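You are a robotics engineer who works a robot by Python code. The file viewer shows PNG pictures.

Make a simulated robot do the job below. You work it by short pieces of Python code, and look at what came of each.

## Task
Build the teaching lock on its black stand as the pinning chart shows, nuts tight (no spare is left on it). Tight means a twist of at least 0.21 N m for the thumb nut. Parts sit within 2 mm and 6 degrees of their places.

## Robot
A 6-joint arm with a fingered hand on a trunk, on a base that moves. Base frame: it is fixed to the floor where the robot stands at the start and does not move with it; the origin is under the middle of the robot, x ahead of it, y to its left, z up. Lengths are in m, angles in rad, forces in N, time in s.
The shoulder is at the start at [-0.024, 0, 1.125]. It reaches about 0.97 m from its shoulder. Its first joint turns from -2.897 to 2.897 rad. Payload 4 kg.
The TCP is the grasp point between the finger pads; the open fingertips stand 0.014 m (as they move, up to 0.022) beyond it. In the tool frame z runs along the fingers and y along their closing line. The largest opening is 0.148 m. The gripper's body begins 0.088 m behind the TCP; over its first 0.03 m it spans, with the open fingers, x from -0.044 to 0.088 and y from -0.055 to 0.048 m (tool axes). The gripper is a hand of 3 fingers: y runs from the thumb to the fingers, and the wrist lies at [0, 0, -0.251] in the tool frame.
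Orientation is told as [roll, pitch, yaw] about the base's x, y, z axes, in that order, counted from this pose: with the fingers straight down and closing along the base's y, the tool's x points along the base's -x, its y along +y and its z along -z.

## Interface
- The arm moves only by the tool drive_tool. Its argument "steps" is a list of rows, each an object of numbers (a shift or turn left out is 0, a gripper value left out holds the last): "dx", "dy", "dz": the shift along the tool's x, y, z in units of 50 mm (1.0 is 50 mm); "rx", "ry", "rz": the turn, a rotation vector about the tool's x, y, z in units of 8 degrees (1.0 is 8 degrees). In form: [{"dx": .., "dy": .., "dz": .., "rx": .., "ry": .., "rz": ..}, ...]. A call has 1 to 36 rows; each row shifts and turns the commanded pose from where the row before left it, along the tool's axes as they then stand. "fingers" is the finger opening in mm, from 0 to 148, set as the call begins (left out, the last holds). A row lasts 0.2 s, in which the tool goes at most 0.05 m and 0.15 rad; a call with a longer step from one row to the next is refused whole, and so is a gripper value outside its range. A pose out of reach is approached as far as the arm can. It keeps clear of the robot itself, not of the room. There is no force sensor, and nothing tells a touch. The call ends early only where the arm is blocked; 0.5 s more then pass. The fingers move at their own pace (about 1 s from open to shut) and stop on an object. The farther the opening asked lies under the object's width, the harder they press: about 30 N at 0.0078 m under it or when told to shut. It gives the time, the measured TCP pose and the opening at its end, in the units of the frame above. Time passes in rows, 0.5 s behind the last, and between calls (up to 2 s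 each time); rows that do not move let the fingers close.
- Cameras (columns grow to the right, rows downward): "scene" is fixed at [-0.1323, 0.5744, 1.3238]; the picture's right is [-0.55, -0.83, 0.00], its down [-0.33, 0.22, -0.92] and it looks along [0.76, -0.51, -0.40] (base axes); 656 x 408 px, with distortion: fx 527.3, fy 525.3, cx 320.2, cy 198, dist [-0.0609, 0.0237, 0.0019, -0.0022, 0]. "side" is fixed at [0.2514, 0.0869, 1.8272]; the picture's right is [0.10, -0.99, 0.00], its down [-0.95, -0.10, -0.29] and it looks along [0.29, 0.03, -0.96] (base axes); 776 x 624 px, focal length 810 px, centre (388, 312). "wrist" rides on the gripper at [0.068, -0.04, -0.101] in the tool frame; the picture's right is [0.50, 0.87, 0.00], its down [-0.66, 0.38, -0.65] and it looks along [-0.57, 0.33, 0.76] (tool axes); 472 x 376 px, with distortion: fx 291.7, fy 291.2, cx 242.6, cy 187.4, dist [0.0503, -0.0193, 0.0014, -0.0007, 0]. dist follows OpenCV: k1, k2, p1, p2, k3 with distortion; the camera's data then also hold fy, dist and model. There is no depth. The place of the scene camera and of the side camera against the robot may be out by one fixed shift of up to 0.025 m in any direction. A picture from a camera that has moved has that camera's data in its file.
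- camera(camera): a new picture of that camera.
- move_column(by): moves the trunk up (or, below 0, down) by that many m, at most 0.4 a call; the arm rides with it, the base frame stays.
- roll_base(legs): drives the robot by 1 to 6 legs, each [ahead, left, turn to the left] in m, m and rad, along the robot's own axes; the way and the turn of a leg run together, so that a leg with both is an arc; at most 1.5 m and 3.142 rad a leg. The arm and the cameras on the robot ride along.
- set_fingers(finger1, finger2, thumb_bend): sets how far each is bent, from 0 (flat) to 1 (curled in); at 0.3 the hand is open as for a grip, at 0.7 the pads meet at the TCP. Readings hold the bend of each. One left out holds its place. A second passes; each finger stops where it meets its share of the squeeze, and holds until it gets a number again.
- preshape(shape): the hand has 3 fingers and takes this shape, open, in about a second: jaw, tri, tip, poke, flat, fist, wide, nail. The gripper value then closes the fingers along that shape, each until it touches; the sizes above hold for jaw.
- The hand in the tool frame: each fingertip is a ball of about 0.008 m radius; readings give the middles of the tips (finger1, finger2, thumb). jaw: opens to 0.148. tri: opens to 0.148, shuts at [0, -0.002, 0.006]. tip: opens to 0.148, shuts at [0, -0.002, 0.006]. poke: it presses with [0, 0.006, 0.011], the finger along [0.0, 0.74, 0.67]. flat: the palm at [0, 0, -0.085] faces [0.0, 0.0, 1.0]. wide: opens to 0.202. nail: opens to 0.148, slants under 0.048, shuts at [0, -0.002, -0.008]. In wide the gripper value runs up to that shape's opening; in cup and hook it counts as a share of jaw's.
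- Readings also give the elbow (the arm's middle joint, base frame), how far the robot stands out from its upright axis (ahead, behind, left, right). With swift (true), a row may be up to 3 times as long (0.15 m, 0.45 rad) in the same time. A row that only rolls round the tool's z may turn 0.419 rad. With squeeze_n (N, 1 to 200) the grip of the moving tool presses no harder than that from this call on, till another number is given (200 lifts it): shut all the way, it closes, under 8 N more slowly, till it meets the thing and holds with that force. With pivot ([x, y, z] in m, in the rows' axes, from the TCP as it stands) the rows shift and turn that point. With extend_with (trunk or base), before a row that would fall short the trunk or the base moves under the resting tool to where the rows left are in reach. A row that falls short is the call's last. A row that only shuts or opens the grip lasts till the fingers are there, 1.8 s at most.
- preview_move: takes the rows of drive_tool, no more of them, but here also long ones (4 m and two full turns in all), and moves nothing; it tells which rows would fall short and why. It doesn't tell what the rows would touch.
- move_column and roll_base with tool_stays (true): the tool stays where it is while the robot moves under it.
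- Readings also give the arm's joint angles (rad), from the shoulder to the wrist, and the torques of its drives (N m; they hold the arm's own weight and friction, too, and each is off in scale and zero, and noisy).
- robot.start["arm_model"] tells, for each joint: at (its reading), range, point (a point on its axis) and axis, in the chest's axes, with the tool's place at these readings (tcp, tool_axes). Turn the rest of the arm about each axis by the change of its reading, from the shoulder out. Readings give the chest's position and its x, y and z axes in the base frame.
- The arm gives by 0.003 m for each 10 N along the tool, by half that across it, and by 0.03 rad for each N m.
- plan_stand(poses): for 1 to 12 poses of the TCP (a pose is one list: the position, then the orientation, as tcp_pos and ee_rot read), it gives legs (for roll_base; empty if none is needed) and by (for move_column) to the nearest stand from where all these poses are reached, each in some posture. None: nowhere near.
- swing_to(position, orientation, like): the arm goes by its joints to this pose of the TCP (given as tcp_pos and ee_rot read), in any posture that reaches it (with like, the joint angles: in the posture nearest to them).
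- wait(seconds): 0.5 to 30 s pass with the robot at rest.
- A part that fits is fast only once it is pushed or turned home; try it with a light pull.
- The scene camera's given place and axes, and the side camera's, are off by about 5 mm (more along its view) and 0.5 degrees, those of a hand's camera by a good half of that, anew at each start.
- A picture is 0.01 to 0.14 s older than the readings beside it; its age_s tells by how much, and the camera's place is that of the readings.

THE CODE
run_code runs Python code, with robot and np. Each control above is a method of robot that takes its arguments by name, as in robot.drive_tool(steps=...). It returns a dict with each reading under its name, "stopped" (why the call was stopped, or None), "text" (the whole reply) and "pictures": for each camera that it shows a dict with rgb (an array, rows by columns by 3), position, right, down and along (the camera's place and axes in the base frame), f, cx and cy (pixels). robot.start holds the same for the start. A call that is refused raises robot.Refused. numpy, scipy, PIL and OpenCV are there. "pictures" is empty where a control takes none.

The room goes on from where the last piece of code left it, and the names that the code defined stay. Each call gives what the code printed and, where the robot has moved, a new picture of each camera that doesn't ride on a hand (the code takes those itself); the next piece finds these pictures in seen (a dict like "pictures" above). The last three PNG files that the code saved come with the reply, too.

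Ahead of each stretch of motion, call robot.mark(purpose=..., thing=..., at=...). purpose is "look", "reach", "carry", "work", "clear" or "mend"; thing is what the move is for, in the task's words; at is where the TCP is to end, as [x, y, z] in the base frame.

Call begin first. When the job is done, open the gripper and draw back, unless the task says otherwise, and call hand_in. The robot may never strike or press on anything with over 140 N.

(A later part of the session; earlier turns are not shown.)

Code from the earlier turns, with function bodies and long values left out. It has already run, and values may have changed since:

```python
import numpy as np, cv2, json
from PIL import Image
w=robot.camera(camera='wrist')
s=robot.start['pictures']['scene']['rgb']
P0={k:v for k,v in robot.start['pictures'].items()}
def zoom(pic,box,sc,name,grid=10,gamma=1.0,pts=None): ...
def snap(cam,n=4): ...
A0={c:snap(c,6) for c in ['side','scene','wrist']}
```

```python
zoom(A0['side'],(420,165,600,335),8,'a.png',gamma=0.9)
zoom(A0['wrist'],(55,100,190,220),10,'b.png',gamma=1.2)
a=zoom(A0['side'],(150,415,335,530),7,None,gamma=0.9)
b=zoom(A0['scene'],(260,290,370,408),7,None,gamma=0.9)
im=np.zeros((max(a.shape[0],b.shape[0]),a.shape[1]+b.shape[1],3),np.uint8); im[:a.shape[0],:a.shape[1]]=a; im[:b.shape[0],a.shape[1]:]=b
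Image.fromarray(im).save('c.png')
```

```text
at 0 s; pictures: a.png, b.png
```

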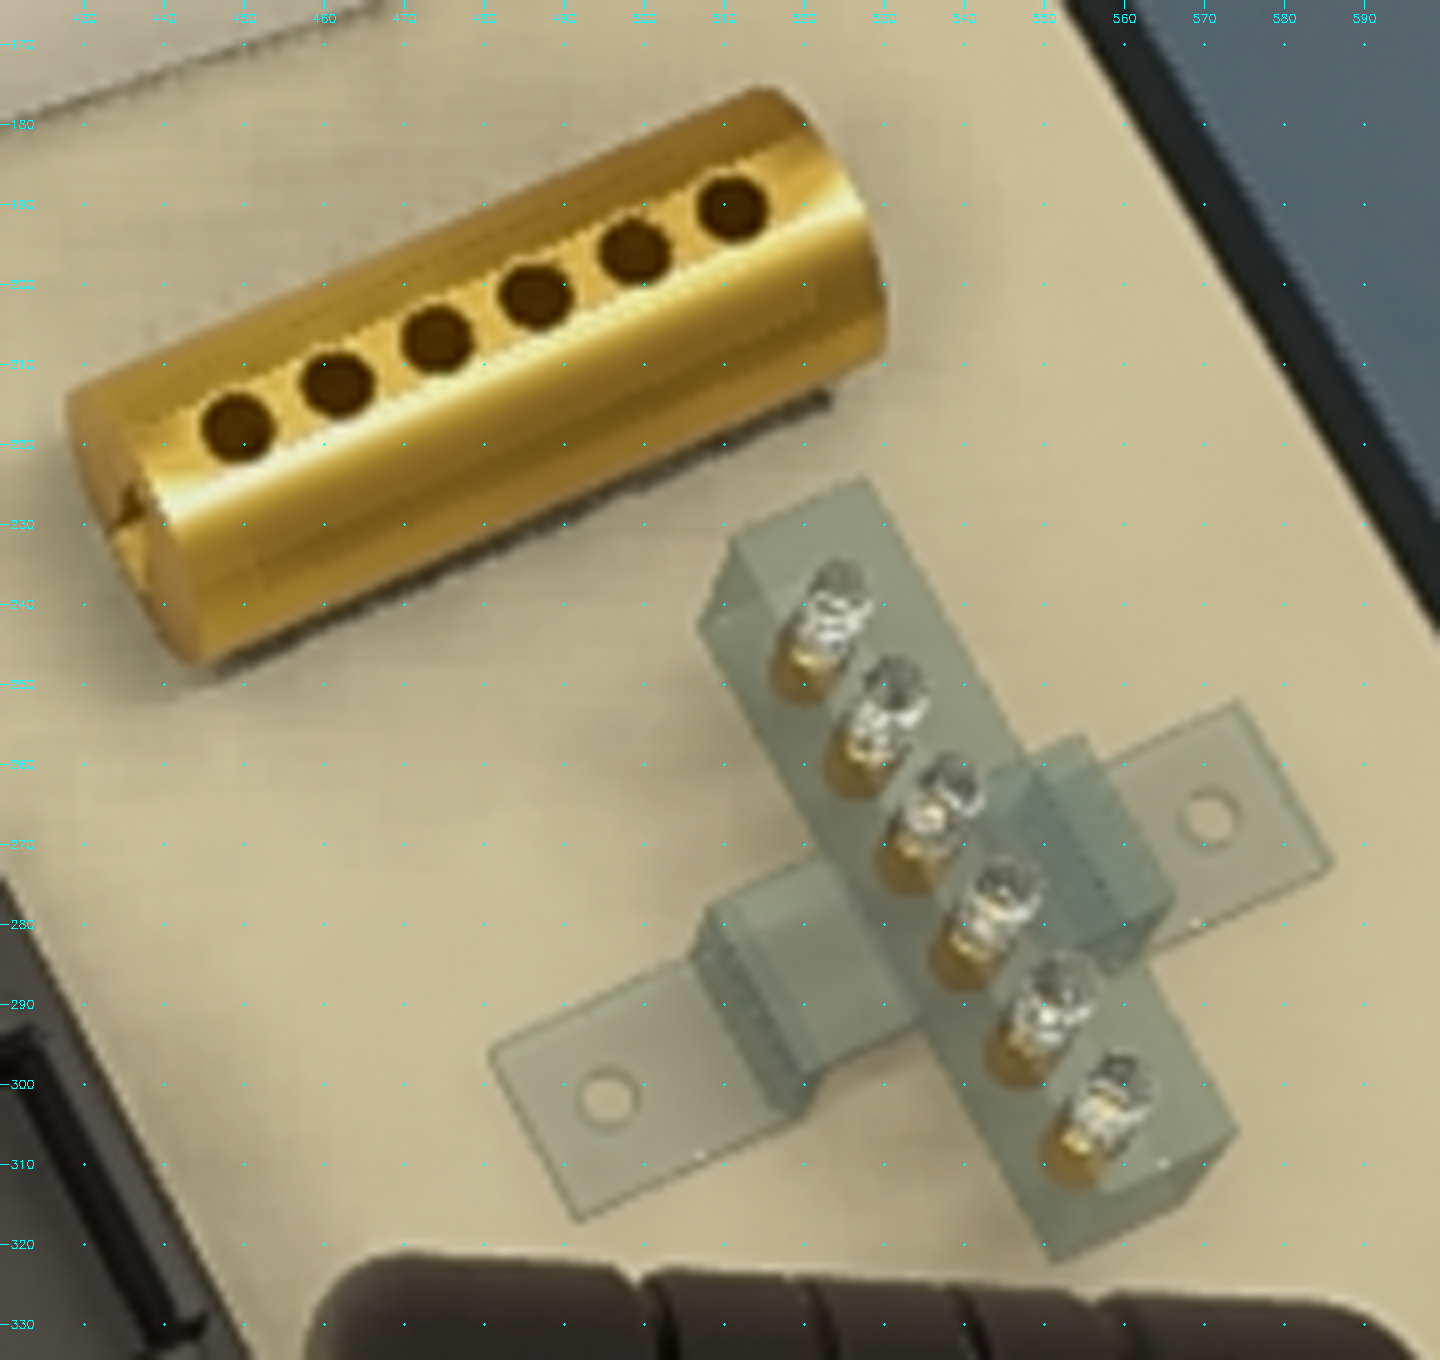

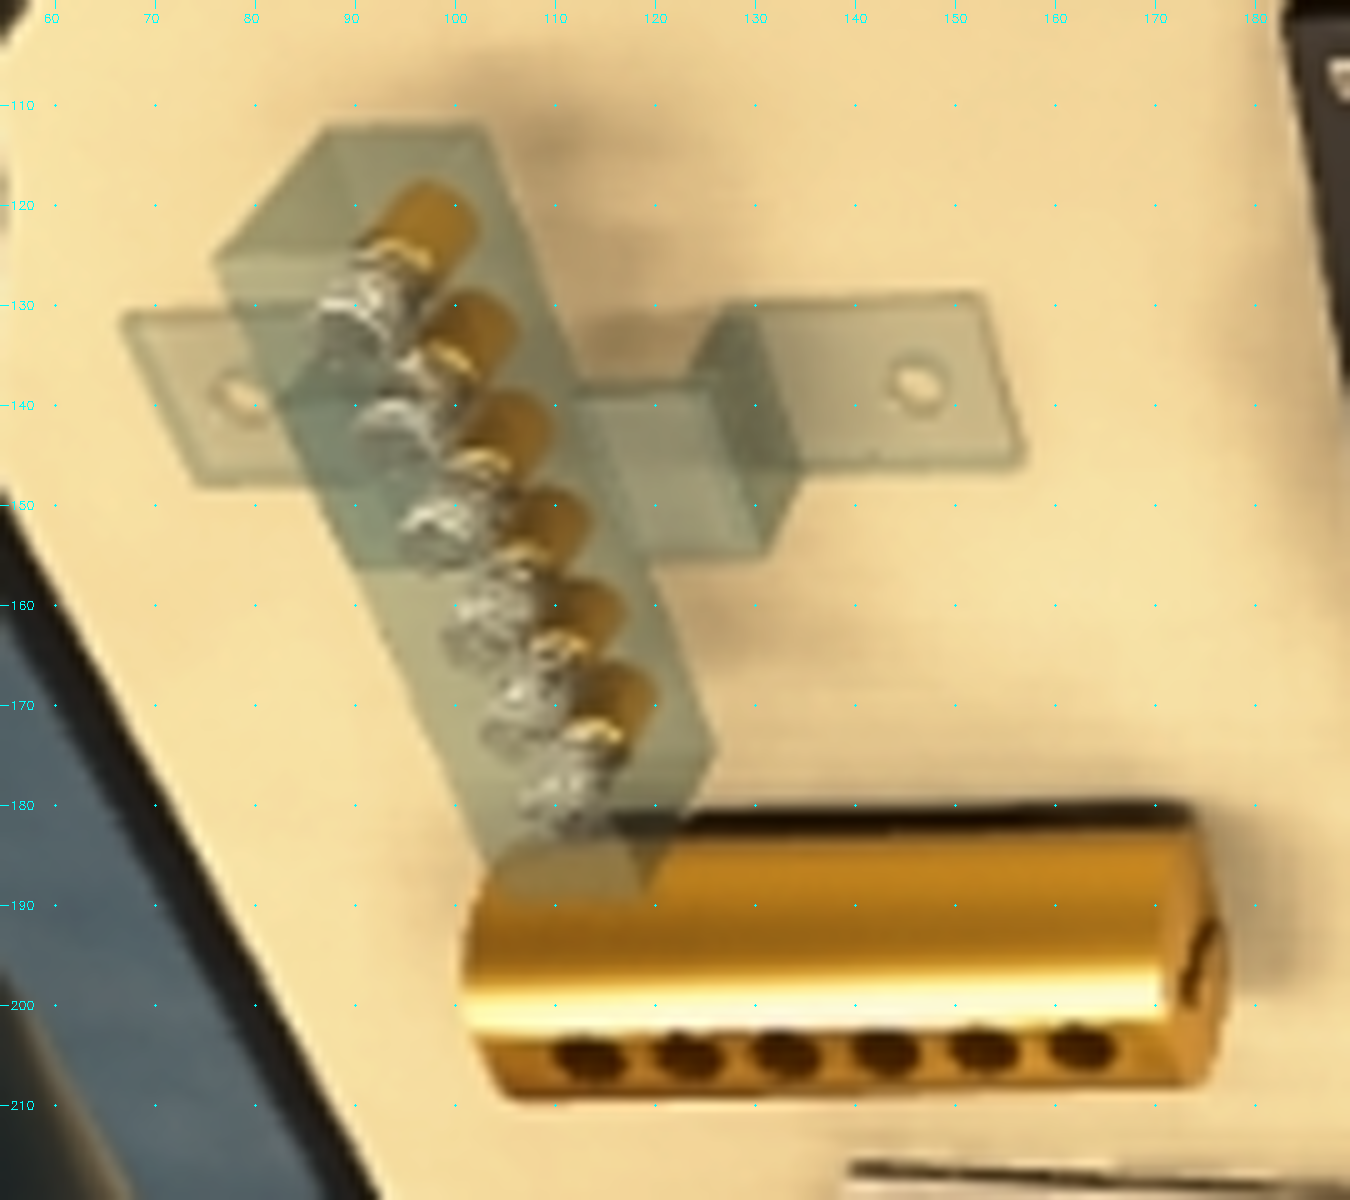

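```python
zoom(A0['side'],(150,415,335,530),8,'a.png',gamma=0.9)
zoom(A0['scene'],(260,290,370,408),10,'b.png',gamma=0.9)
zoom(A0['side'],(110,0,480,200),4,'c.png',gamma=1,grid=20)
```

```text
at 0 s; pictures: a.png, b.png, c.png
```

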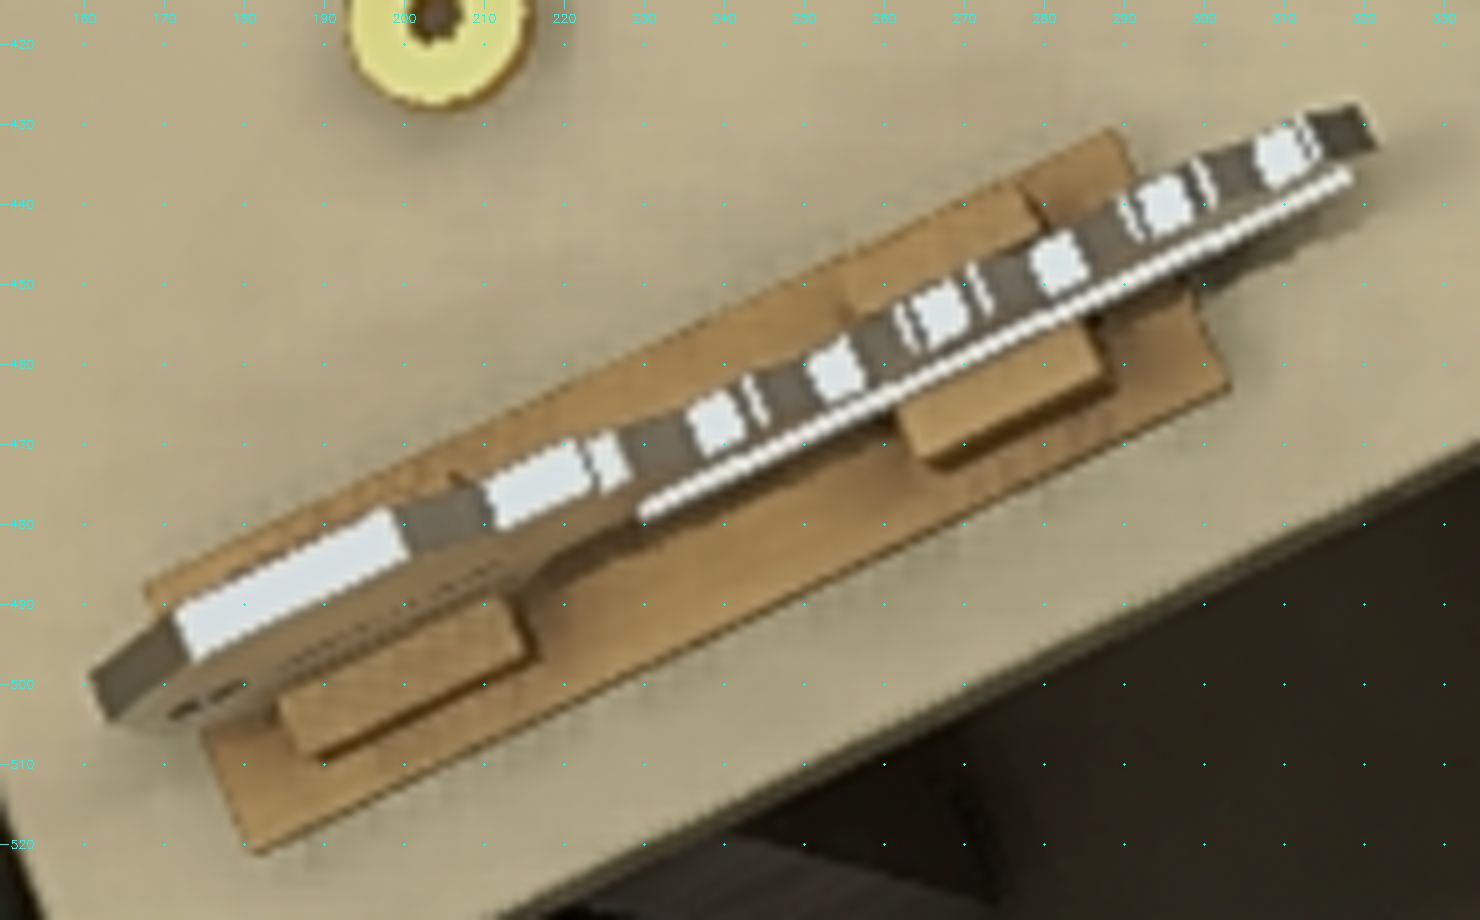

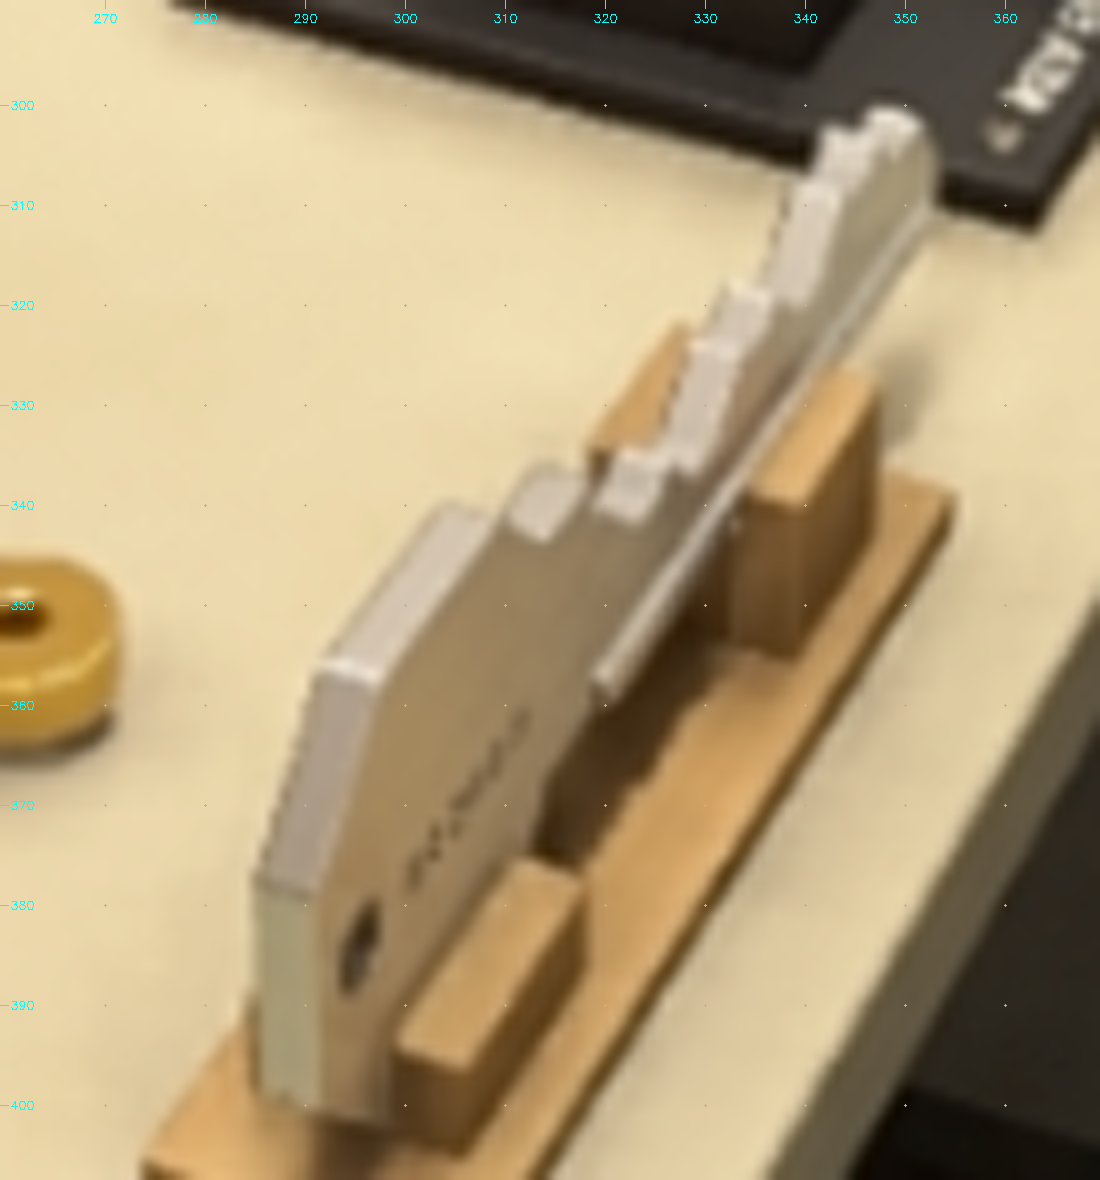

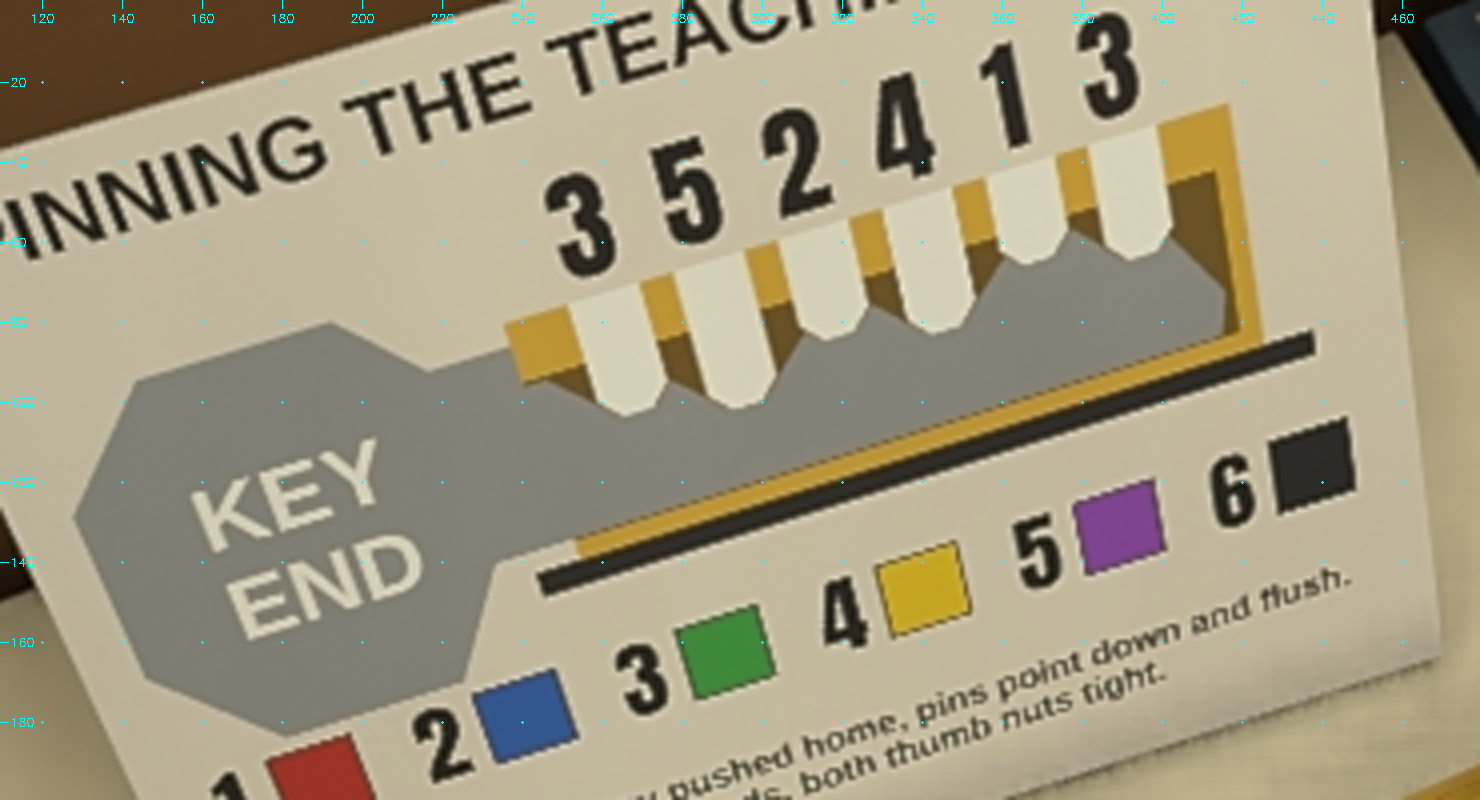

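```python
from scipy.spatial.transform import Rotation as Rot
from scipy.optimize import least_squares
np.set_printoptions(precision=4,suppress=True,linewidth=160)
def camR(p):
    R=np.stack([p['right'],p['down'],p['along']],1).astype(float)
    u,s,vt=np.linalg.svd(R); return u@vt
def proj_raw(p,R,t,X):
    X=np.atleast_2d(X); c=(X-t)@R
    x=c[:,0]/c[:,2]; y=c[:,1]/c[:,2]
    if 'dist' in p:
        k1,k2,p1,p2,k3=p['dist']; r2=x*x+y*y; g=1+k1*r2+k2*r2*r2+k3*r2**3
        x,y=x*g+2*p1*x*y+p2*(r2+2*x*x), y*g+p1*(r2+2*y*y)+2*p2*x*y
    return np.stack([p['f']*x+p['cx'],p.get('fy',p['f'])*y+p['cy']],1)
CAL={'side':np.zeros(6),'scene':np.zeros(6),'wrist':np.zeros(6)}
def pose(p,cal=None):
    c=(cal or CAL)[p['cam']]
    R=camR(p); t=np.array(p['position'],float)
    R2=R@Rot.from_rotvec(c[3:6]).as_matrix(); t2=t+R@c[:3]
    d=p.get('d')
    if d is not None:
        R2=Rot.from_rotvec(d[3:]).as_matrix()@R2; t2=t2+d[:3]
    return R2,t2
def proj(p,X,cal=None):
    R,t=pose(p,cal); return proj_raw(p,R,t,X)
def ray(p,uv):
    R,t=pose(p)
    K=np.array([[p['f'],0,p['cx']],[0,p.get('fy',p['f']),p['cy']],[0,0,1]])
    n=cv2.undistortPoints(np.array(uv,float).reshape(-1,1,2),K,np.array(p.get('dist',np.zeros(5)),float)).reshape(-1,2)
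    d=np.c_[n,np.ones(len(n))]@R.T
    return t,d/np.linalg.norm(d,axis=1,keepdims=True)
def onz(p,uv,z):
    t,d=ray(p,uv); return np.squeeze(t+d*((z-t[2])/d[:,2])[:,None])
def tri(obs):
    A=np.zeros((3,3));b=np.zeros(3)
    for p,uv in obs:
        t,d=ray(p,uv); d=d[0]; M=np.eye(3)-np.outer(d,d); A+=M;b+=M@t
    X=np.linalg.solve(A,b)
    r=least_squares(lambda X:np.concatenate([proj(p,X)[0]-uv for p,uv in obs]),X)
    return r.x
V={'side':A0['side'],'scene':A0['scene'],'w0':A0['wrist']}
OBS={
'sFL':{'side':(309.4,320.9),'scene':(283.5,283.3),'w0':(279.6,173.8)},
'sFR':{'side':(411.9,274.2),'scene':(320.4,245.0)},
'sNL':{'side':(354.4,416.2),'scene':(359.6,303.1),'w0':(284.6,104.9)},
'sNR':{'scene':(388.9,260.3),'w0':(189.4,107.3)},
'studF':{'side':(364.2,291.8),'scene':(308.9,237.0)},
'studN':{'side':(404.5,372.8),'w0':(237.1,131.5),'scene':(369.6,249.5)},
'blueA':{'side':(113.9,336.5),'scene':(150.1,342.4),'w0':(395.3,209.1)},
'purple':{'side':(139.4,322.9),'scene':(166.8,323.6),'w0':(377.8,212.1)},
'blueB':{'side':(167.9,312.8),'scene':(183.3,314.0),'w0':(357.8,209.8)},
'greenA':{'side':(194.2,300.5),'scene':(198.1,299.8),'w0':(339.5,211.1)},
'yellow':{'side':(123.9,363.9),'scene':(172.9,347.6),'w0':(403.4,195.9)},
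'greenB':{'side':(151.9,352.2),'scene':(190.0,334.1),'w0':(383.0,195.1)},
'black':{'side':(177.5,338.4),'scene':(204.9,315.6),'w0':(364.4,198.1)},
'red':{'side':(206.9,329.1),'scene':(220.1,309.0),'w0':(343.0,194.1)},
'nutF':{'side':(121.9,262.8),'scene':(121.1,315.6),'w0':(360.5,235.8)},
'nutN':{'side':(203.8,416.4),'scene':(261.5,351.0),'w0':(381.0,147.0)},
'h1':{'side':(449.3,218.0),'scene':(317.8,210.8),'w0':(162.7,204.2)},
'h2':{'side':(461.6,212.5),'scene':(321.5,207.7),'w0':(152.9,204.5)},
'h3':{'side':(474.1,207.0),'scene':(325.2,204.4),'w0':(143.0,204.7)},
'h4':{'side':(486.5,201.5),'scene':(328.6,201.2),'w0':(133.1,205.0)},
'h5':{'side':(498.8,196.0),'scene':(332.2,197.9),'w0':(123.4,205.2)},
'h6':{'side':(511.0,190.6),'scene':(335.7,194.8),'w0':(113.5,205.4)},
'hoL':{'side':(495.5,301.8),'w0':(146.3,138.0)},
'hoR':{'side':(570.8,266.6),'w0':(78.6,139.2)},
'chartL':{'side':(174.6,260.2),'scene':(158.9,304.6),'w0':(333.3,226.0)},
'chartR':{'side':(469.5,163.5),'scene':(301.0,209.8),'w0':(139.4,216.2)},
'trNL':{'side':(119.8,385.7),'scene':(176.8,370.2),'w0':(412.4,182.2)},
'trNR':{'side':(226.9,337.3),'scene':(237.0,311.2),'w0':(333.4,183.8)},
'trFL':{'side':(98.6,332.9),'scene':(132.2,353.7)},
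'trFR':{'side':(204.6,286.1),'w0':(327.2,211.8)},
}
PT={}
def BA(verbose=True,sig=0.3):
    global CAL
    names=list(OBS); X0=[]
    for n in names:
        X0.append(PT[n] if n in PT else tri([(V[v],np.array(uv)) for v,uv in OBS[n].items()]))
    x0=np.concatenate([CAL['side'],CAL['scene'],CAL['wrist'],np.ravel(X0)])
    def f(x):
        cal={'side':x[:6],'scene':x[6:12],'wrist':x[12:18]}; X=x[18:].reshape(-1,3); r=[]
        for v in V:
            idx=[i for i,n in enumerate(names) if v in OBS[n]]
            if idx: r.append(((proj(V[v],X[idx],cal)-np.array([OBS[names[i]][v] for i in idx]))/sig).ravel())
        r+= [x[:3]/0.015,x[3:6]/0.009,x[6:9]/0.015,x[9:12]/0.009,x[12:15]/0.003,x[15:18]/0.005]
        ix={n:i for i,n in enumerate(names)}
        for grp in (['sFL','sFR','sNL','sNR'],['trNL','trNR','trFL','trFR'],['h1','h2','h3','h4','h5','h6'],['chartL','chartR'],['nutF','nutN']):
            z=X[[ix[g] for g in grp],2]; r.append((z-z.mean())/0.0003)
        return np.concatenate(r)
    s=least_squares(f,x0,loss='soft_l1',x_scale=0.001)
    x=s.x; CAL={'side':x[:6],'scene':x[6:12],'wrist':x[12:18]}
    for i,n in enumerate(names): PT[n]=x[18+3*i:21+3*i]
    if verbose:
        print(CAL)
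        for n in names: print(n,PT[n],{v:np.round(proj(V[v],PT[n])[0]-uv,1).tolist() for v,uv in OBS[n].items()})
BA()
```

```text
{'side': array([ 0.0045, -0.0019, -0.0134,  0.0031,  0.0098, -0.0024]), 'scene': array([ 0.0024, -0.0039,  0.0069,  0.0017,  0.0042, -0.    ]), 'wrist': array([ 0.0004, -0.0002,  0.0004, -0.001 ,  0.0025,  0.0006])}
sFL [0.5312 0.2022 0.8421] {'side': [-0.0, 0.2], 'scene': [-0.0, -0.0], 'w0': [-0.1, 0.2]}
sFR [0.6084 0.0771 0.8421] {'side': [0.1, 0.1], 'scene': [-0.2, 0.0]}
sNL [0.4153 0.131  0.8421] {'side': [-0.1, -0.0], 'scene': [0.0, -0.1], 'w0': [-0.1, -0.1]}
sNR [0.4922 0.0055 0.8421] {'scene': [-0.2, -0.1], 'w0': [-0.0, -0.2]}
studF [0.5597 0.1335 0.8973] {'side': [0.1, 0.1], 'scene': [-0.2, -0.0]}
studN [0.4636 0.0749 0.8988] {'side': [-0.1, -0.1], 'w0': [-0.0, 0.0], 'scene': [0.2, 0.1]}
blueA [0.4813 0.4408 0.8576] {'side': [0.1, 0.0], 'scene': [-0.1, -0.0], 'w0': [0.0, 0.0]}
purple [0.5003 0.4101 0.8648] {'side': [0.1, 0.1], 'scene': [-0.1, -0.1], 'w0': [-0.0, -0.0]}
blueB [0.5191 0.3794 0.8576] {'side': [0.0, -0.0], 'scene': [-0.0, -0.0], 'w0': [0.1, -0.1]}
greenA [0.5379 0.3484 0.8603] {'side': [0.1, -0.1], 'scene': [-0.0, -0.0], 'w0': [0.1, -0.1]}
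yellow [0.447  0.4199 0.8629] {'side': [-0.1, -0.0], 'scene': [0.1, 0.0], 'w0': [-0.0, 0.0]}
greenB [0.4658 0.3892 0.8599] {'side': [0.0, 0.1], 'scene': [-0.0, -0.0], 'w0': [-0.0, 0.1]}
black [0.4849 0.3586 0.8672] {'side': [0.1, 0.0], 'scene': [-0.0, 0.1], 'w0': [0.1, 0.2]}
red [0.5036 0.3275 0.8553] {'side': [0.0, -0.0], 'scene': [0.1, 0.1], 'w0': [0.0, 0.1]}
nutF [0.5834 0.4549 0.8456] {'side': [-0.1, -0.1], 'scene': [0.1, -0.1], 'w0': [0.0, -0.2]}
nutN [0.3954 0.3153 0.8456] {'side': [-0.1, -0.1], 'scene': [0.0, -0.0], 'w0': [-0.0, -0.2]}
h1 [0.6777 0.0366 0.8768] {'side': [-0.0, 0.0], 'scene': [0.0, 0.1], 'w0': [-0.1, 0.1]}
h2 [0.6871 0.0214 0.8767] {'side': [-0.0, -0.0], 'scene': [0.0, -0.1], 'w0': [0.0, -0.0]}
h3 [0.6965 0.0058 0.8767] {'side': [-0.0, -0.0], 'scene': [0.0, -0.1], 'w0': [0.0, -0.0]}
h4 [ 0.7061 -0.0096  0.8767] {'side': [-0.0, -0.1], 'scene': [0.2, -0.1], 'w0': [0.1, -0.1]}
h5 [ 0.7155 -0.025   0.8768] {'side': [-0.1, -0.0], 'scene': [0.0, 0.1], 'w0': [-0.1, -0.0]}
h6 [ 0.7249 -0.0405  0.8768] {'side': [0.0, -0.0], 'scene': [-0.1, 0.2], 'w0': [-0.1, -0.0]}
hoL [ 0.5846 -0.0348  0.8348] {'side': [-0.0, 0.0], 'w0': [-0.0, -0.0]}
hoR [ 0.6439 -0.1313  0.8346] {'side': [0.2, 0.0], 'w0': [0.2, 0.1]}
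chartL [0.5982 0.3929 0.8332] {'side': [-1.4, -0.1], 'scene': [0.3, -0.1], 'w0': [-0.3, -0.2]}
chartR [0.7811 0.0133 0.8333] {'side': [-0.0, 0.0], 'scene': [-0.0, 0.1], 'w0': [-0.1, 0.1]}
trNL [0.4225 0.4255 0.8452] {'side': [-0.0, 0.0], 'scene': [-0.0, 0.0], 'w0': [-0.1, 0.0]}
trNR [0.4982 0.3029 0.8451] {'side': [0.1, -0.0], 'scene': [0.0, -0.0], 'w0': [0.3, 0.1]}
trFL [0.487  0.4655 0.8452] {'side': [0.1, -0.0], 'scene': [-0.1, 0.1]}
trFR [0.5629 0.3426 0.8451] {'side': [0.0, 0.1], 'w0': [-0.0, 0.2]}
at 0 s; pictures: none, as the robot has not moved
```

```python
def setframe():
    global O,U,Vv,RS,TH
    O=(PT['sFL']+PT['sFR']+PT['sNL']+PT['sNR'])/4
    u=(PT['sFR']-PT['sFL'])+(PT['sNR']-PT['sNL']); v=(PT['sFL']-PT['sNL'])+(PT['sFR']-PT['sNR'])
    a1=np.arctan2(u[1],u[0])+np.pi/2; a2=np.arctan2(v[1],v[0]); TH=(a1+a2)/2
    Vv=np.array([np.cos(TH),np.sin(TH),0]); U=np.array([np.sin(TH),-np.cos(TH),0])
    O=O*np.array([1,1,0]); RS=np.stack([U,Vv,[0,0,1]],1)
    print('frame',O,np.degrees([a1,a2]))
setframe()
def S(X): return (np.array(X)-O)@RS*1000     # base -> stand frame mm
def B(s): return O+np.array(s,float)/1000@RS.T   # stand mm -> base
for n in PT: print(n,np.round(S(PT[n]),1))
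def T(**k):
    obs=[(V[v],np.array(uv,float)) for v,uv in k.items()]
    X=tri(obs); return np.round(S(X),1),[np.round(proj(p,X)[0]-uv,1).tolist() for p,uv in obs]
print('post far top corners')
print(T(side=(351.6,290.0),scene=(299.7,244.8)))
print(T(side=(360.9,309.0),scene=(313.3,247.9)))
print(T(side=(377.3,301.0),scene=(318.4,242.6)))
print('post near')
print(T(side=(400.5,389.2),scene=(375.1,262.3),w0=(244.5,118.0)))
print(T(side=(417.6,381.2),scene=(379.3,256.3),w0=(228.6,118.4)))
print(T(side=(390.8,368.8),scene=(359.7,259.2),w0=(245.3,134.3)))
print('bed NL bottom',T(side=(344.8,390.3),scene=(339.5,296.7),w0=(281.4,124.9)))
print('wall NL top inner right',T(side=(360.8,369.8),w0=(266.0,141.7)))
print('wall NR top left outer',T(side=(426.7,343.6),scene=(366.0,243.5),w0=(209.8,140.0)))
print('wall FR top left inner',T(side=(405.5,301.0),scene=(335.0,237.3),w0=(213.3,169.8)))
print('wall FR bottom left inner',T(side=(406.0,306.3),scene=(335.3,246.0),w0=(213.6,164.3)))
print('wall FL top right inner',T(side=(341.8,330.3),w0=(264.8,168.6)))
print('wall FL bottom right inner',T(side=(343.6,335.0),w0=(264.5,163.3)))
print('housing top corners',T(side=(574.3,305.8),w0=(75.9,125.3)),T(side=(527.2,224.2),w0=(105.0,189.4)),T(side=(510.6,231.6),w0=(118.7,189.3)))
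print('housing bottom corners',T(side=(551.4,322.5),w0=(102.9,111.9)),T(side=(506.6,242.3),w0=(126.3,174.3)))
print('flange',T(side=(480.3,296.4),w0=(157.2,146.2)),T(side=(491.6,317.3),w0=(152.7,128.7)),T(side=(586.3,272.2),w0=(66.4,130.8)),T(side=(574.4,252.1),w0=(74.4,148.1)))
print('bridge',T(side=(508.2,278.0),w0=(130.9,155.2)),T(side=(520.3,298.9),w0=(125.0,138.0)))
print('key flats',[T(side=a,w0=b) for a,b in [((309.2,434.0),(328.0,113.0)),((295.2,440.2),(342.0,114.6)),((281.8,447.2),(353.4,111.4)),((267.2,453.4),(367.6,112.8)),((253.8,460.3),(378.9,110.0)),((239.0,467.4),(393.1,110.8))]])
print('key bow',T(side=(173.6,497.2),scene=(297.4,356.8)),T(side=(200.6,484.3),scene=(308.6,341.0)),T(side=(163.0,504.8),scene=(291.0,379.0)),T(side=(160.4,499.2),scene=(284.7,378.0)),T(side=(171.0,491.3),scene=(291.8,355.7)))
print('rib',T(side=(229.5,478.8),scene=(320.0,358.0),w0=(401.5,103.2)),T(side=(318.3,436.2),w0=(321.0,106.0)))
print('key tip',T(side=(320.5,430.3),w0=(317.3,110.5)))
```

```text
frame [0.5118 0.104  0.    ] [31.597  31.5862]
sFL [-73.5  68.  842.1]
sFR [ 73.5  68.3 842.1]
sNL [-73.6 -68.1 842.1]
sNR [ 73.6 -68.2 842.1]
studF [ -0.1  56.3 897.3]
studN [ -0.5 -56.3 898.8]
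blueA [-302.9  150.6  857.6]
purple [-266.8  150.6  864.8]
blueB [-230.8  150.5  857.6]
greenA [-194.6  150.4  860.3]
yellow [-303.   110.3  862.9]
greenB [-267.1  110.3  859.9]
black [-231.   110.5  867.2]
red [-194.7  110.2  855.3]
nutF [-261.5  244.8  845.6]
nutN [-241.    11.5  845.6]
h1 [144.3 106.1 876.8]
h2 [162.2 106.1 876.7]
h3 [180.4 106.  876.7]
h4 [198.6 106.  876.7]
h5 [216.6 106.  876.8]
h6 [234.7 105.8 876.8]
hoL [156.3 -10.7 834.8]
hoR [269.6 -10.7 834.6]
chartL [-200.9  225.   833.2]
chartR [218.3 181.9 833.3]
trNL [-320.7   92.4  845.2]
trNR [-176.6   92.7  845.1]
trFL [-321.   168.3  845.2]
trFR [-176.5  168.5  845.1]
post far top corners
(array([-11.6,  68.9, 884.7]), [[0.2, 0.2], [-0.3, -0.1]])
(array([-11.8,  41.9, 884.7]), [[-0.0, -0.0], [0.1, 0.0]])
(array([ 11.1,  42.8, 883.7]), [[-0.0, -0.0], [0.1, 0.0]])
post near
(array([-11.6, -69.6, 883.8]), [[0.1, 0.0], [-0.2, -0.1], [0.1, -0.2]])
(array([ 11.3, -69.4, 883.2]), [[-0.0, -0.1], [-0.1, -0.1], [0.1, -0.2]])
(array([-11.5, -42.2, 883.1]), [[-0.1, 0.4], [-0.5, -0.2], [-0.4, -0.0]])
bed NL bottom (array([-70.7, -33.2, 842. ]), [[-0.2, -0.1], [0.4, 0.2], [-0.1, 0.2]])
wall NL top inner right (array([-44. , -26.5, 880.1]), [[0.1, -0.1], [0.2, -0.1]])
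wall NR top left outer (array([ 42.1, -33.4, 883.8]), [[0.4, 0.5], [-0.5, 0.1], [0.0, 0.4]])
wall FR top left inner (array([ 43. ,  26.7, 881.8]), [[0.6, 1.0], [-0.9, 0.3], [-0.3, 1.1]])
wall FR bottom left inner (array([ 43.3,  25.5, 865.2]), [[0.3, 0.4], [-0.6, -0.1], [-0.1, 0.1]])
wall FL top right inner (array([-43.6,  30.1, 874.4]), [[0.0, -0.0], [0.0, -0.0]])
wall FL bottom right inner (array([-43.5,  26.2, 864.6]), [[-0.0, 0.0], [-0.0, 0.0]])
housing top corners (array([223.7, -70.8, 897.4]), [[-0.1, -0.0], [-0.1, -0.0]]) (array([223.7,  48.8, 897.2]), [[0.1, -0.0], [0.1, 0.0]]) (array([200. ,  48.6, 898.3]), [[0.4, -0.0], [0.5, 0.1]])
housing bottom corners (array([201.1, -70.4, 856.9]), [[-0.2, -0.0], [-0.2, -0.1]]) (array([202.2,  50.8, 854.8]), [[-0.1, 0.0], [-0.2, -0.0]])
flange (array([140.6,   3.6, 838.7]), [[-0.2, 0.1], [-0.3, -0.0]]) (array([142.5, -26.5, 831.9]), [[-0.1, 0.0], [-0.1, -0.0]]) (array([285. , -25.7, 832. ]), [[-0.0, -0.0], [-0.0, -0.0]]) (array([282.5,   4.8, 837.3]), [[-0.2, -0.0], [-0.2, -0.1]])
bridge (array([178.1,   4. , 863.8]), [[0.0, -0.0], [0.0, 0.0]]) (array([179.8, -26.6, 860.1]), [[0.1, -0.0], [0.1, 0.0]])
key flats [(array([-132.3,  -69.8,  876.4]), [[0.0, -0.1], [0.1, -0.1]]), (array([-150.1,  -70.7,  884.4]), [[0.0, -0.1], [0.1, -0.1]]), (array([-168.2,  -70.1,  875.4]), [[-0.1, 0.2], [-0.2, 0.2]]), (array([-186.2,  -70.4,  881.7]), [[-0.1, 0.2], [-0.2, 0.2]]), (array([-204.4,  -70. ,  874.1]), [[-0.1, 0.5], [-0.4, 0.4]]), (array([-222.6,  -70.7,  878.8]), [[-0.1, 0.3], [-0.2, 0.2]])]
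key bow (array([-297.7,  -74. ,  909.8]), [[-0.2, -0.3], [0.4, 0.1]]) (array([-265.5,  -73.4,  909. ]), [[-0.5, -0.5], [0.7, 0.2]]) (array([-315.2,  -73.8,  890.7]), [[0.0, 0.0], [-0.0, -0.0]]) (array([-315.9,  -66.3,  889.8]), [[-0.2, -0.2], [0.2, 0.1]]) (array([-298.1,  -66.7,  909.1]), [[-0.2, -0.2], [0.3, 0.1]])
rib (array([-239.2,  -75.2,  863.4]), [[0.1, -0.0], [-0.3, -0.2], [0.1, -0.3]]) (array([-123.8,  -75. ,  864.3]), [[0.0, -0.0], [0.0, -0.0]])
key tip (array([-118.4,  -70.3,  868.6]), [[0.0, -0.1], [0.1, -0.1]])
at 0 s; pictures: none, as the robot has not moved
```

```python
R0=np.diag([-1.,1,-1])
def Rtool(rpy): return Rot.from_euler('xyz',rpy).as_matrix()@R0
def rpy_of(R): return Rot.from_matrix(R@R0.T).as_euler('xyz')
PSI=TH-np.pi/2
print(np.degrees(PSI))
poses={'plug':(190,117,853),'stand':(0,10,885),'key':(-282,-66,890),'keyin':(-231,4,895),'pinA':(-303,150,853),'nutF':(-261.5,244.8,842),'nutN':(-241,11.5,842),'hous':(212,-10,885),'plugup':(190,117,960),'nutFup':(-261.5,244.8,960),'studF':(0,56,895),'studN':(0,-56,895)}
L=[list(B(v))+[0,0,PSI] for v in poses.values()]
for k,l in zip(poses,L): print(k,np.round(l,3))
r=robot.plan_stand(poses=[[float(x) for x in l] for l in L]); print(r['text'])
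cur=robot.start
def rows_to(p0,R_0,p1,R_1):
    d=R_0.T@(p1-p0)/0.05; w=Rot.from_matrix(R_0.T@R_1).as_rotvec()/np.radians(8)
    return dict(dx=float(d[0]),dy=float(d[1]),dz=float(d[2]),rx=float(w[0]),ry=float(w[1]),rz=float(w[2]))
for k in ['plug','nutF','pinA','studF']:
    r=robot.preview_move(steps=[rows_to(np.array(cur['tcp_pos']),Rtool(cur['ee_rot']),B(poses[k]),Rtool([0,0,PSI]))]); print(k,r['text'])
```

```text
-58.40838055921022
plug [ 0.711  0.003  0.853  0.     0.    -1.019]
stand [ 0.52   0.109  0.885  0.     0.    -1.019]
key [ 0.308  0.31   0.89   0.     0.    -1.019]
keyin [ 0.394  0.303  0.895  0.     0.    -1.019]
pinA [ 0.481  0.441  0.853  0.     0.    -1.019]
nutF [ 0.583  0.455  0.842  0.     0.    -1.019]
nutN [ 0.395  0.315  0.842  0.     0.    -1.019]
hous [ 0.614 -0.082  0.885  0.     0.    -1.019]
plugup [ 0.711  0.003  0.96   0.     0.    -1.019]
nutFup [ 0.583  0.455  0.96   0.     0.    -1.019]
studF [ 0.559  0.133  0.895  0.     0.    -1.019]
studN [ 0.464  0.075  0.895  0.     0.    -1.019]
legs: [[0.15, 0.075, 0.0]]
by: 0.0
plug would fall short: row 1 (row 1: the arm is stretched; short by 0.014 m and 0.017 rad; no clear posture reaches the last pose from here; it does with the base 0.1 m ahead and 0.0 to the left; it does with the tool turned by [-0.052, -0.262, 0.0] rad about the base axes; with extend_with the robot looks for a place from which the rows are in reach)
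fingertips at the last pose, as now bent (base frame): [[0.708, 0.086, 0.847], [0.782, -0.035, 0.847], [0.64, -0.039, 0.847]]
nutF would fall short: row 1 (row 1: the arm is stretched; short by 0.045 m and 0.07 rad; no clear posture reaches the last pose from here; it does with the base 0.071 m ahead and 0.071 to the left; it does with the tool turned by [0.506, -0.122, 0.0] rad about the base axes; with extend_with the robot looks for a place from which the rows are in reach)
fingertips at the last pose, as now bent (base frame): [[0.579, 0.537, 0.836], [0.654, 0.416, 0.836], [0.512, 0.412, 0.836]]
pinA every row is in reach
fingertips at the last pose, as now bent (base frame): [[0.477, 0.523, 0.847], [0.552, 0.402, 0.847], [0.41, 0.398, 0.848]]
studF every row is in reach
fingertips at the last pose, as now bent (base frame): [[0.556, 0.216, 0.889], [0.631, 0.095, 0.889], [0.489, 0.091, 0.889]]
at 0 s; pictures: scene, side
```

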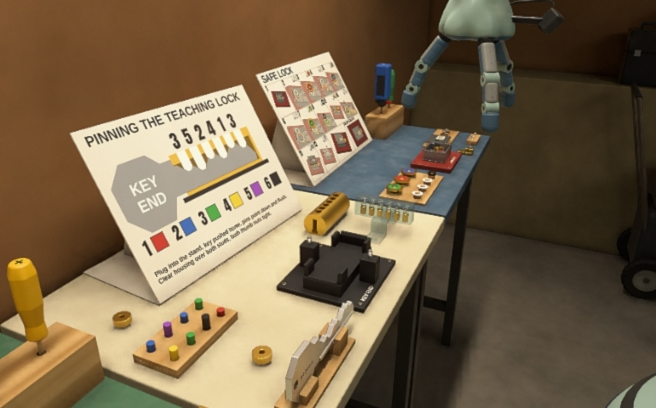

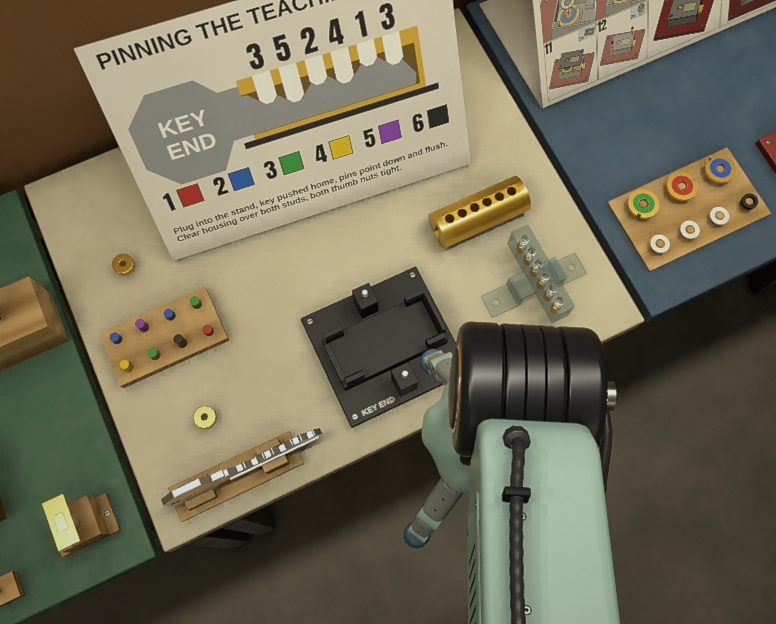

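```python
zoom(A0['wrist'],(40,0,440,110),4,'a.png',gamma=0.4,grid=20)
zoom(A0['scene'],(330,190,656,408),4,'b.png',gamma=0.5,grid=20)
zoom(A0['side'],(120,400,776,624),2,'c.png',gamma=0.45,grid=40)
print('table edge',S(onz(V['side'],[(163.5,549),(643,321),(25,188)],0.8325)))
for uv in [(163,5),(325,3),(140,60),(160,60),(330,60),(350,60)]:
    print(uv,[np.round(onz(V['w0'],uv,z),3) for z in (0,0.2)])
r=robot.plan_stand(poses=[[float(x) for x in l] for l in L[:1]]); print(r['text'])
r=robot.plan_stand(poses=[[float(x) for x in l] for l in L[5:6]]); print(r['text'])
```

```text
table edge [[-345.3214 -112.2074  832.5   ]
 [ 317.9002 -116.3195  832.5   ]
 [-343.8014  409.4147  832.5   ]]
(163, 5) [array([ 0.6  , -0.173,  0.   ]), array([ 0.549, -0.15 ,  0.2  ])]
(325, 3) [array([0.296, 0.339, 0.   ]), array([0.293, 0.282, 0.2  ])]
(140, 60) [array([ 0.833, -0.189,  0.   ]), array([ 0.745, -0.163,  0.2  ])]
(160, 60) [array([ 0.791, -0.119,  0.   ]), array([ 0.709, -0.104,  0.2  ])]
(330, 60) [array([0.439, 0.49 , 0.   ]), array([0.413, 0.409, 0.2  ])]
(350, 60) [array([0.399, 0.562, 0.   ]), array([0.379, 0.469, 0.2  ])]
legs: [[0.15, 0.0, 0.0]]
by: 0.0
legs: [[0.3, 0.0, 0.0]]
by: 0.0
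at 0 s; pictures: scene, side, a.png, b.png, c.png
```

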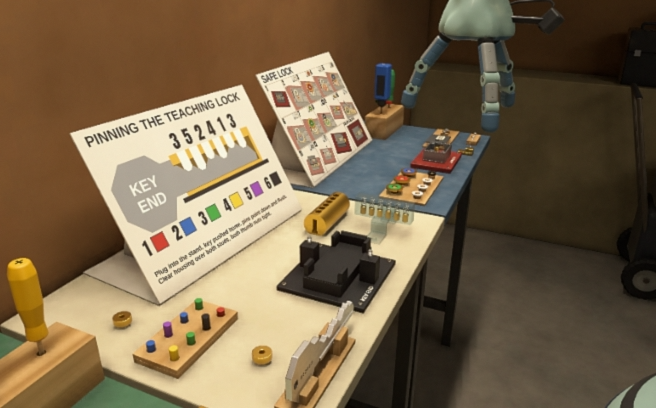

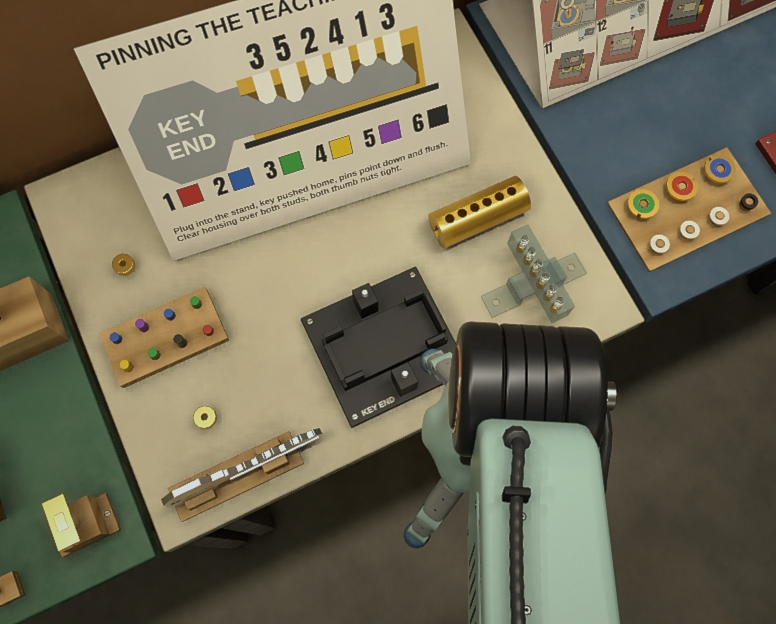

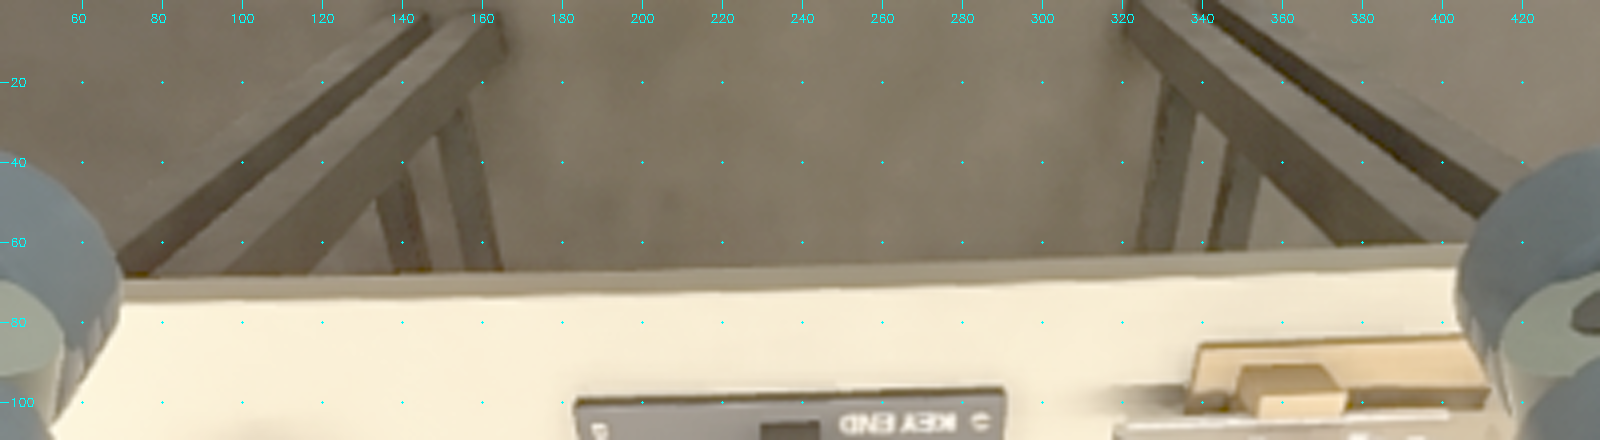

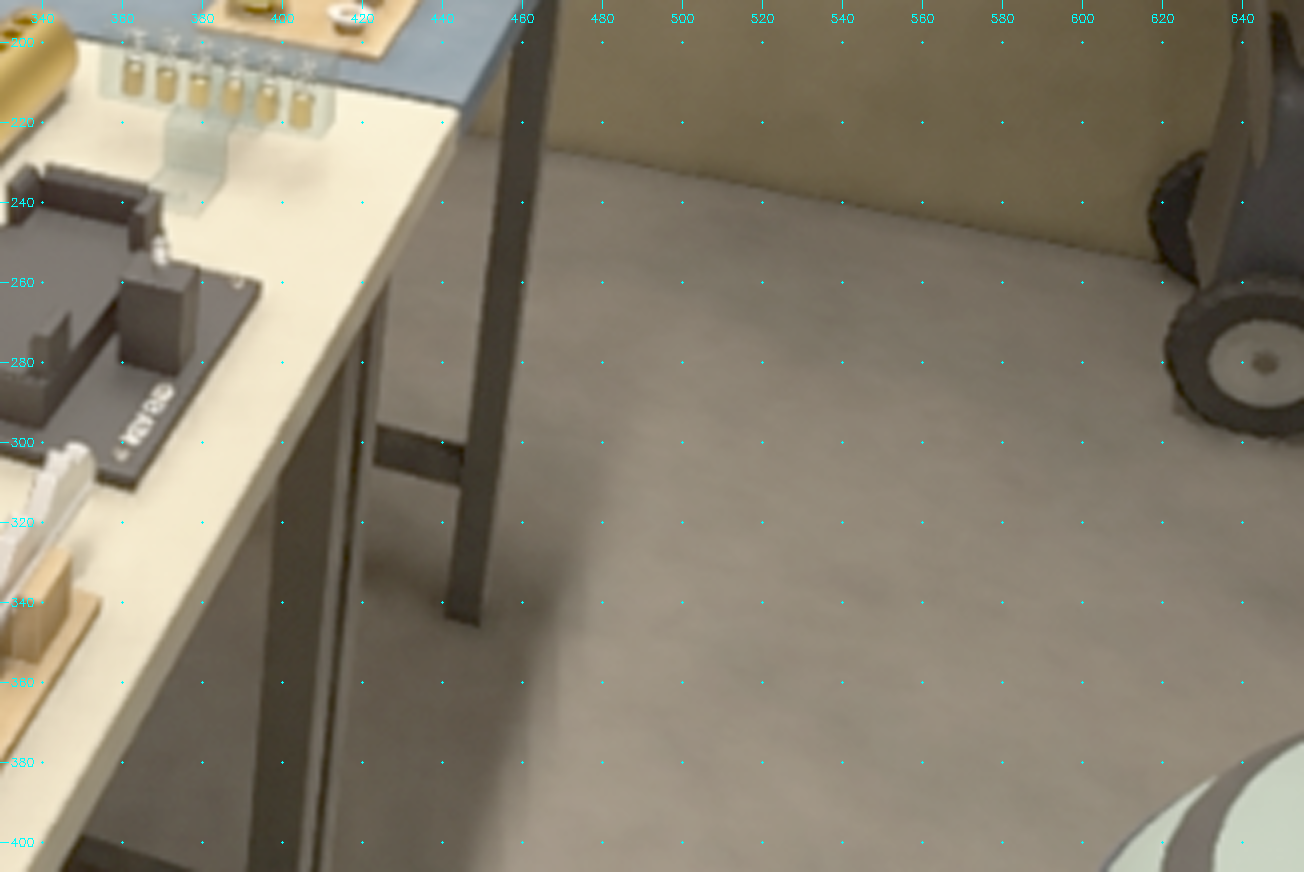

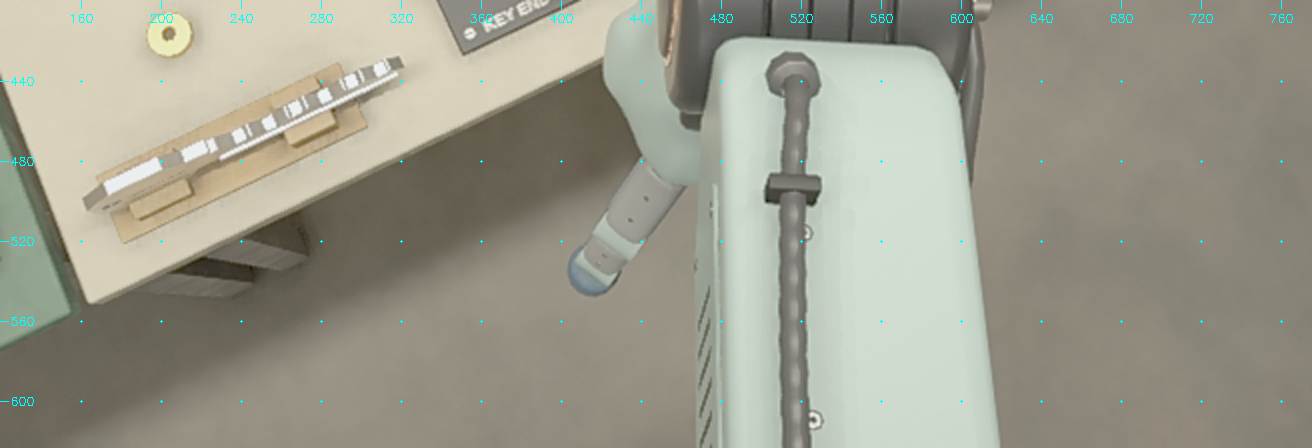

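```python
LOG=[]
def rep(r,tag=''):
    global cur
    cur=r; LOG.append((tag,{k:v for k,v in r.items() if k not in('pictures','text')}))
    p=np.array(r['tcp_pos']); e=np.array(r['ee_rot'])
    print(tag,'t',r['clock'],'stop',r['stopped'],'tcp',p,'S',np.round(S(p),1),'rpy',np.round(np.degrees(e),2),'open',r['opening'],r['shape'],'bend',r['bend'])
    print('   tips',np.round(np.array(r['fingertips'])*1000,1).tolist(),'q',r['joint angles'],'tau',r['joint torques'])
robot.mark(purpose='reach',thing='plug',at=[0.456,0.035,1.166])
r=robot.roll_base(legs=[[0.11,0.02,0.0]]); rep(r); print(r['text'])
V['w1']=snap('wrist'); print({a:b for a,b in V['w1'].items() if a!='rgb'})
zoom(V['w1'],(0,0,472,376),3,'a.png',grid=20,pts=proj(V['w1'],np.array(list(PT.values()))))
```

```text
t 1.6 stop None tcp [0.4558 0.0352 1.1654] S [  29.2  -83.7 1165.4] rpy [ 0.   -0.06 -0.06] open 0.1482 jaw bend [0.3, 0.3, 0.3]
   tips [[71.2, 41.5, 6.0], [-71.1, 40.9, 5.6], [-0.7, -82.2, 6.7]] q [-0.045, -0.147, 0.0, 1.937, -0.007, 1.218, -1.524] tau [-0.4, -8.56, -0.05, -7.09, -0.11, 0.0, 0.0]
clock: 1.6
tcp_pos: [0.4558, 0.0352, 1.1654]
ee_rot: [0.0, -0.001, -0.001]
opening: 0.1482
shape: jaw
bend: [0.3, 0.3, 0.3]
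fingertips: [[0.0712, 0.0415, 0.006], [-0.0711, 0.0409, 0.0056], [-0.0007, -0.0822, 0.0067]]
joint angles: [-0.045, -0.147, 0.0, 1.937, -0.007, 1.218, -1.524]
joint torques: [-0.4, -8.56, -0.05, -7.09, -0.11, 0.0, 0.0]
elbow: [0.1183, 0.0187, 1.4987]
trunk travel left (down, up): [-0.275, 0.042]
robot x, y, heading: [0.1089, 0.0175, 0.003]
stands out: [0.429, 0.277, 0.332, 0.26]
chest position: [0.0575, 0.0203, 1.1289]
chest axes: [[0.9911, -0.0001, -0.1329], [0.0001, 1.0, -0.0001], [0.1329, 0.0001, 0.9911]]
{'position': array([ 0.388 , -0.0054,  1.2695]), 'right': array([-0.4986,  0.8668, -0.0003]), 'down': array([0.6556, 0.3772, 0.6541]), 'along': array([ 0.5671,  0.326 , -0.7564]), 'f': 291.7, 'cx': 242.6, 'cy': 187.4, 'fy': 291.2, 'dist': array([ 0.0503, -0.0193,  0.0014, -0.0007,  0.    ]), 'model': 'radial', 'age_s': 0.027, 'sd': 4.9691596031188965, 'cam': 'wrist'}
at 2 s; pictures: scene, side, a.png
```

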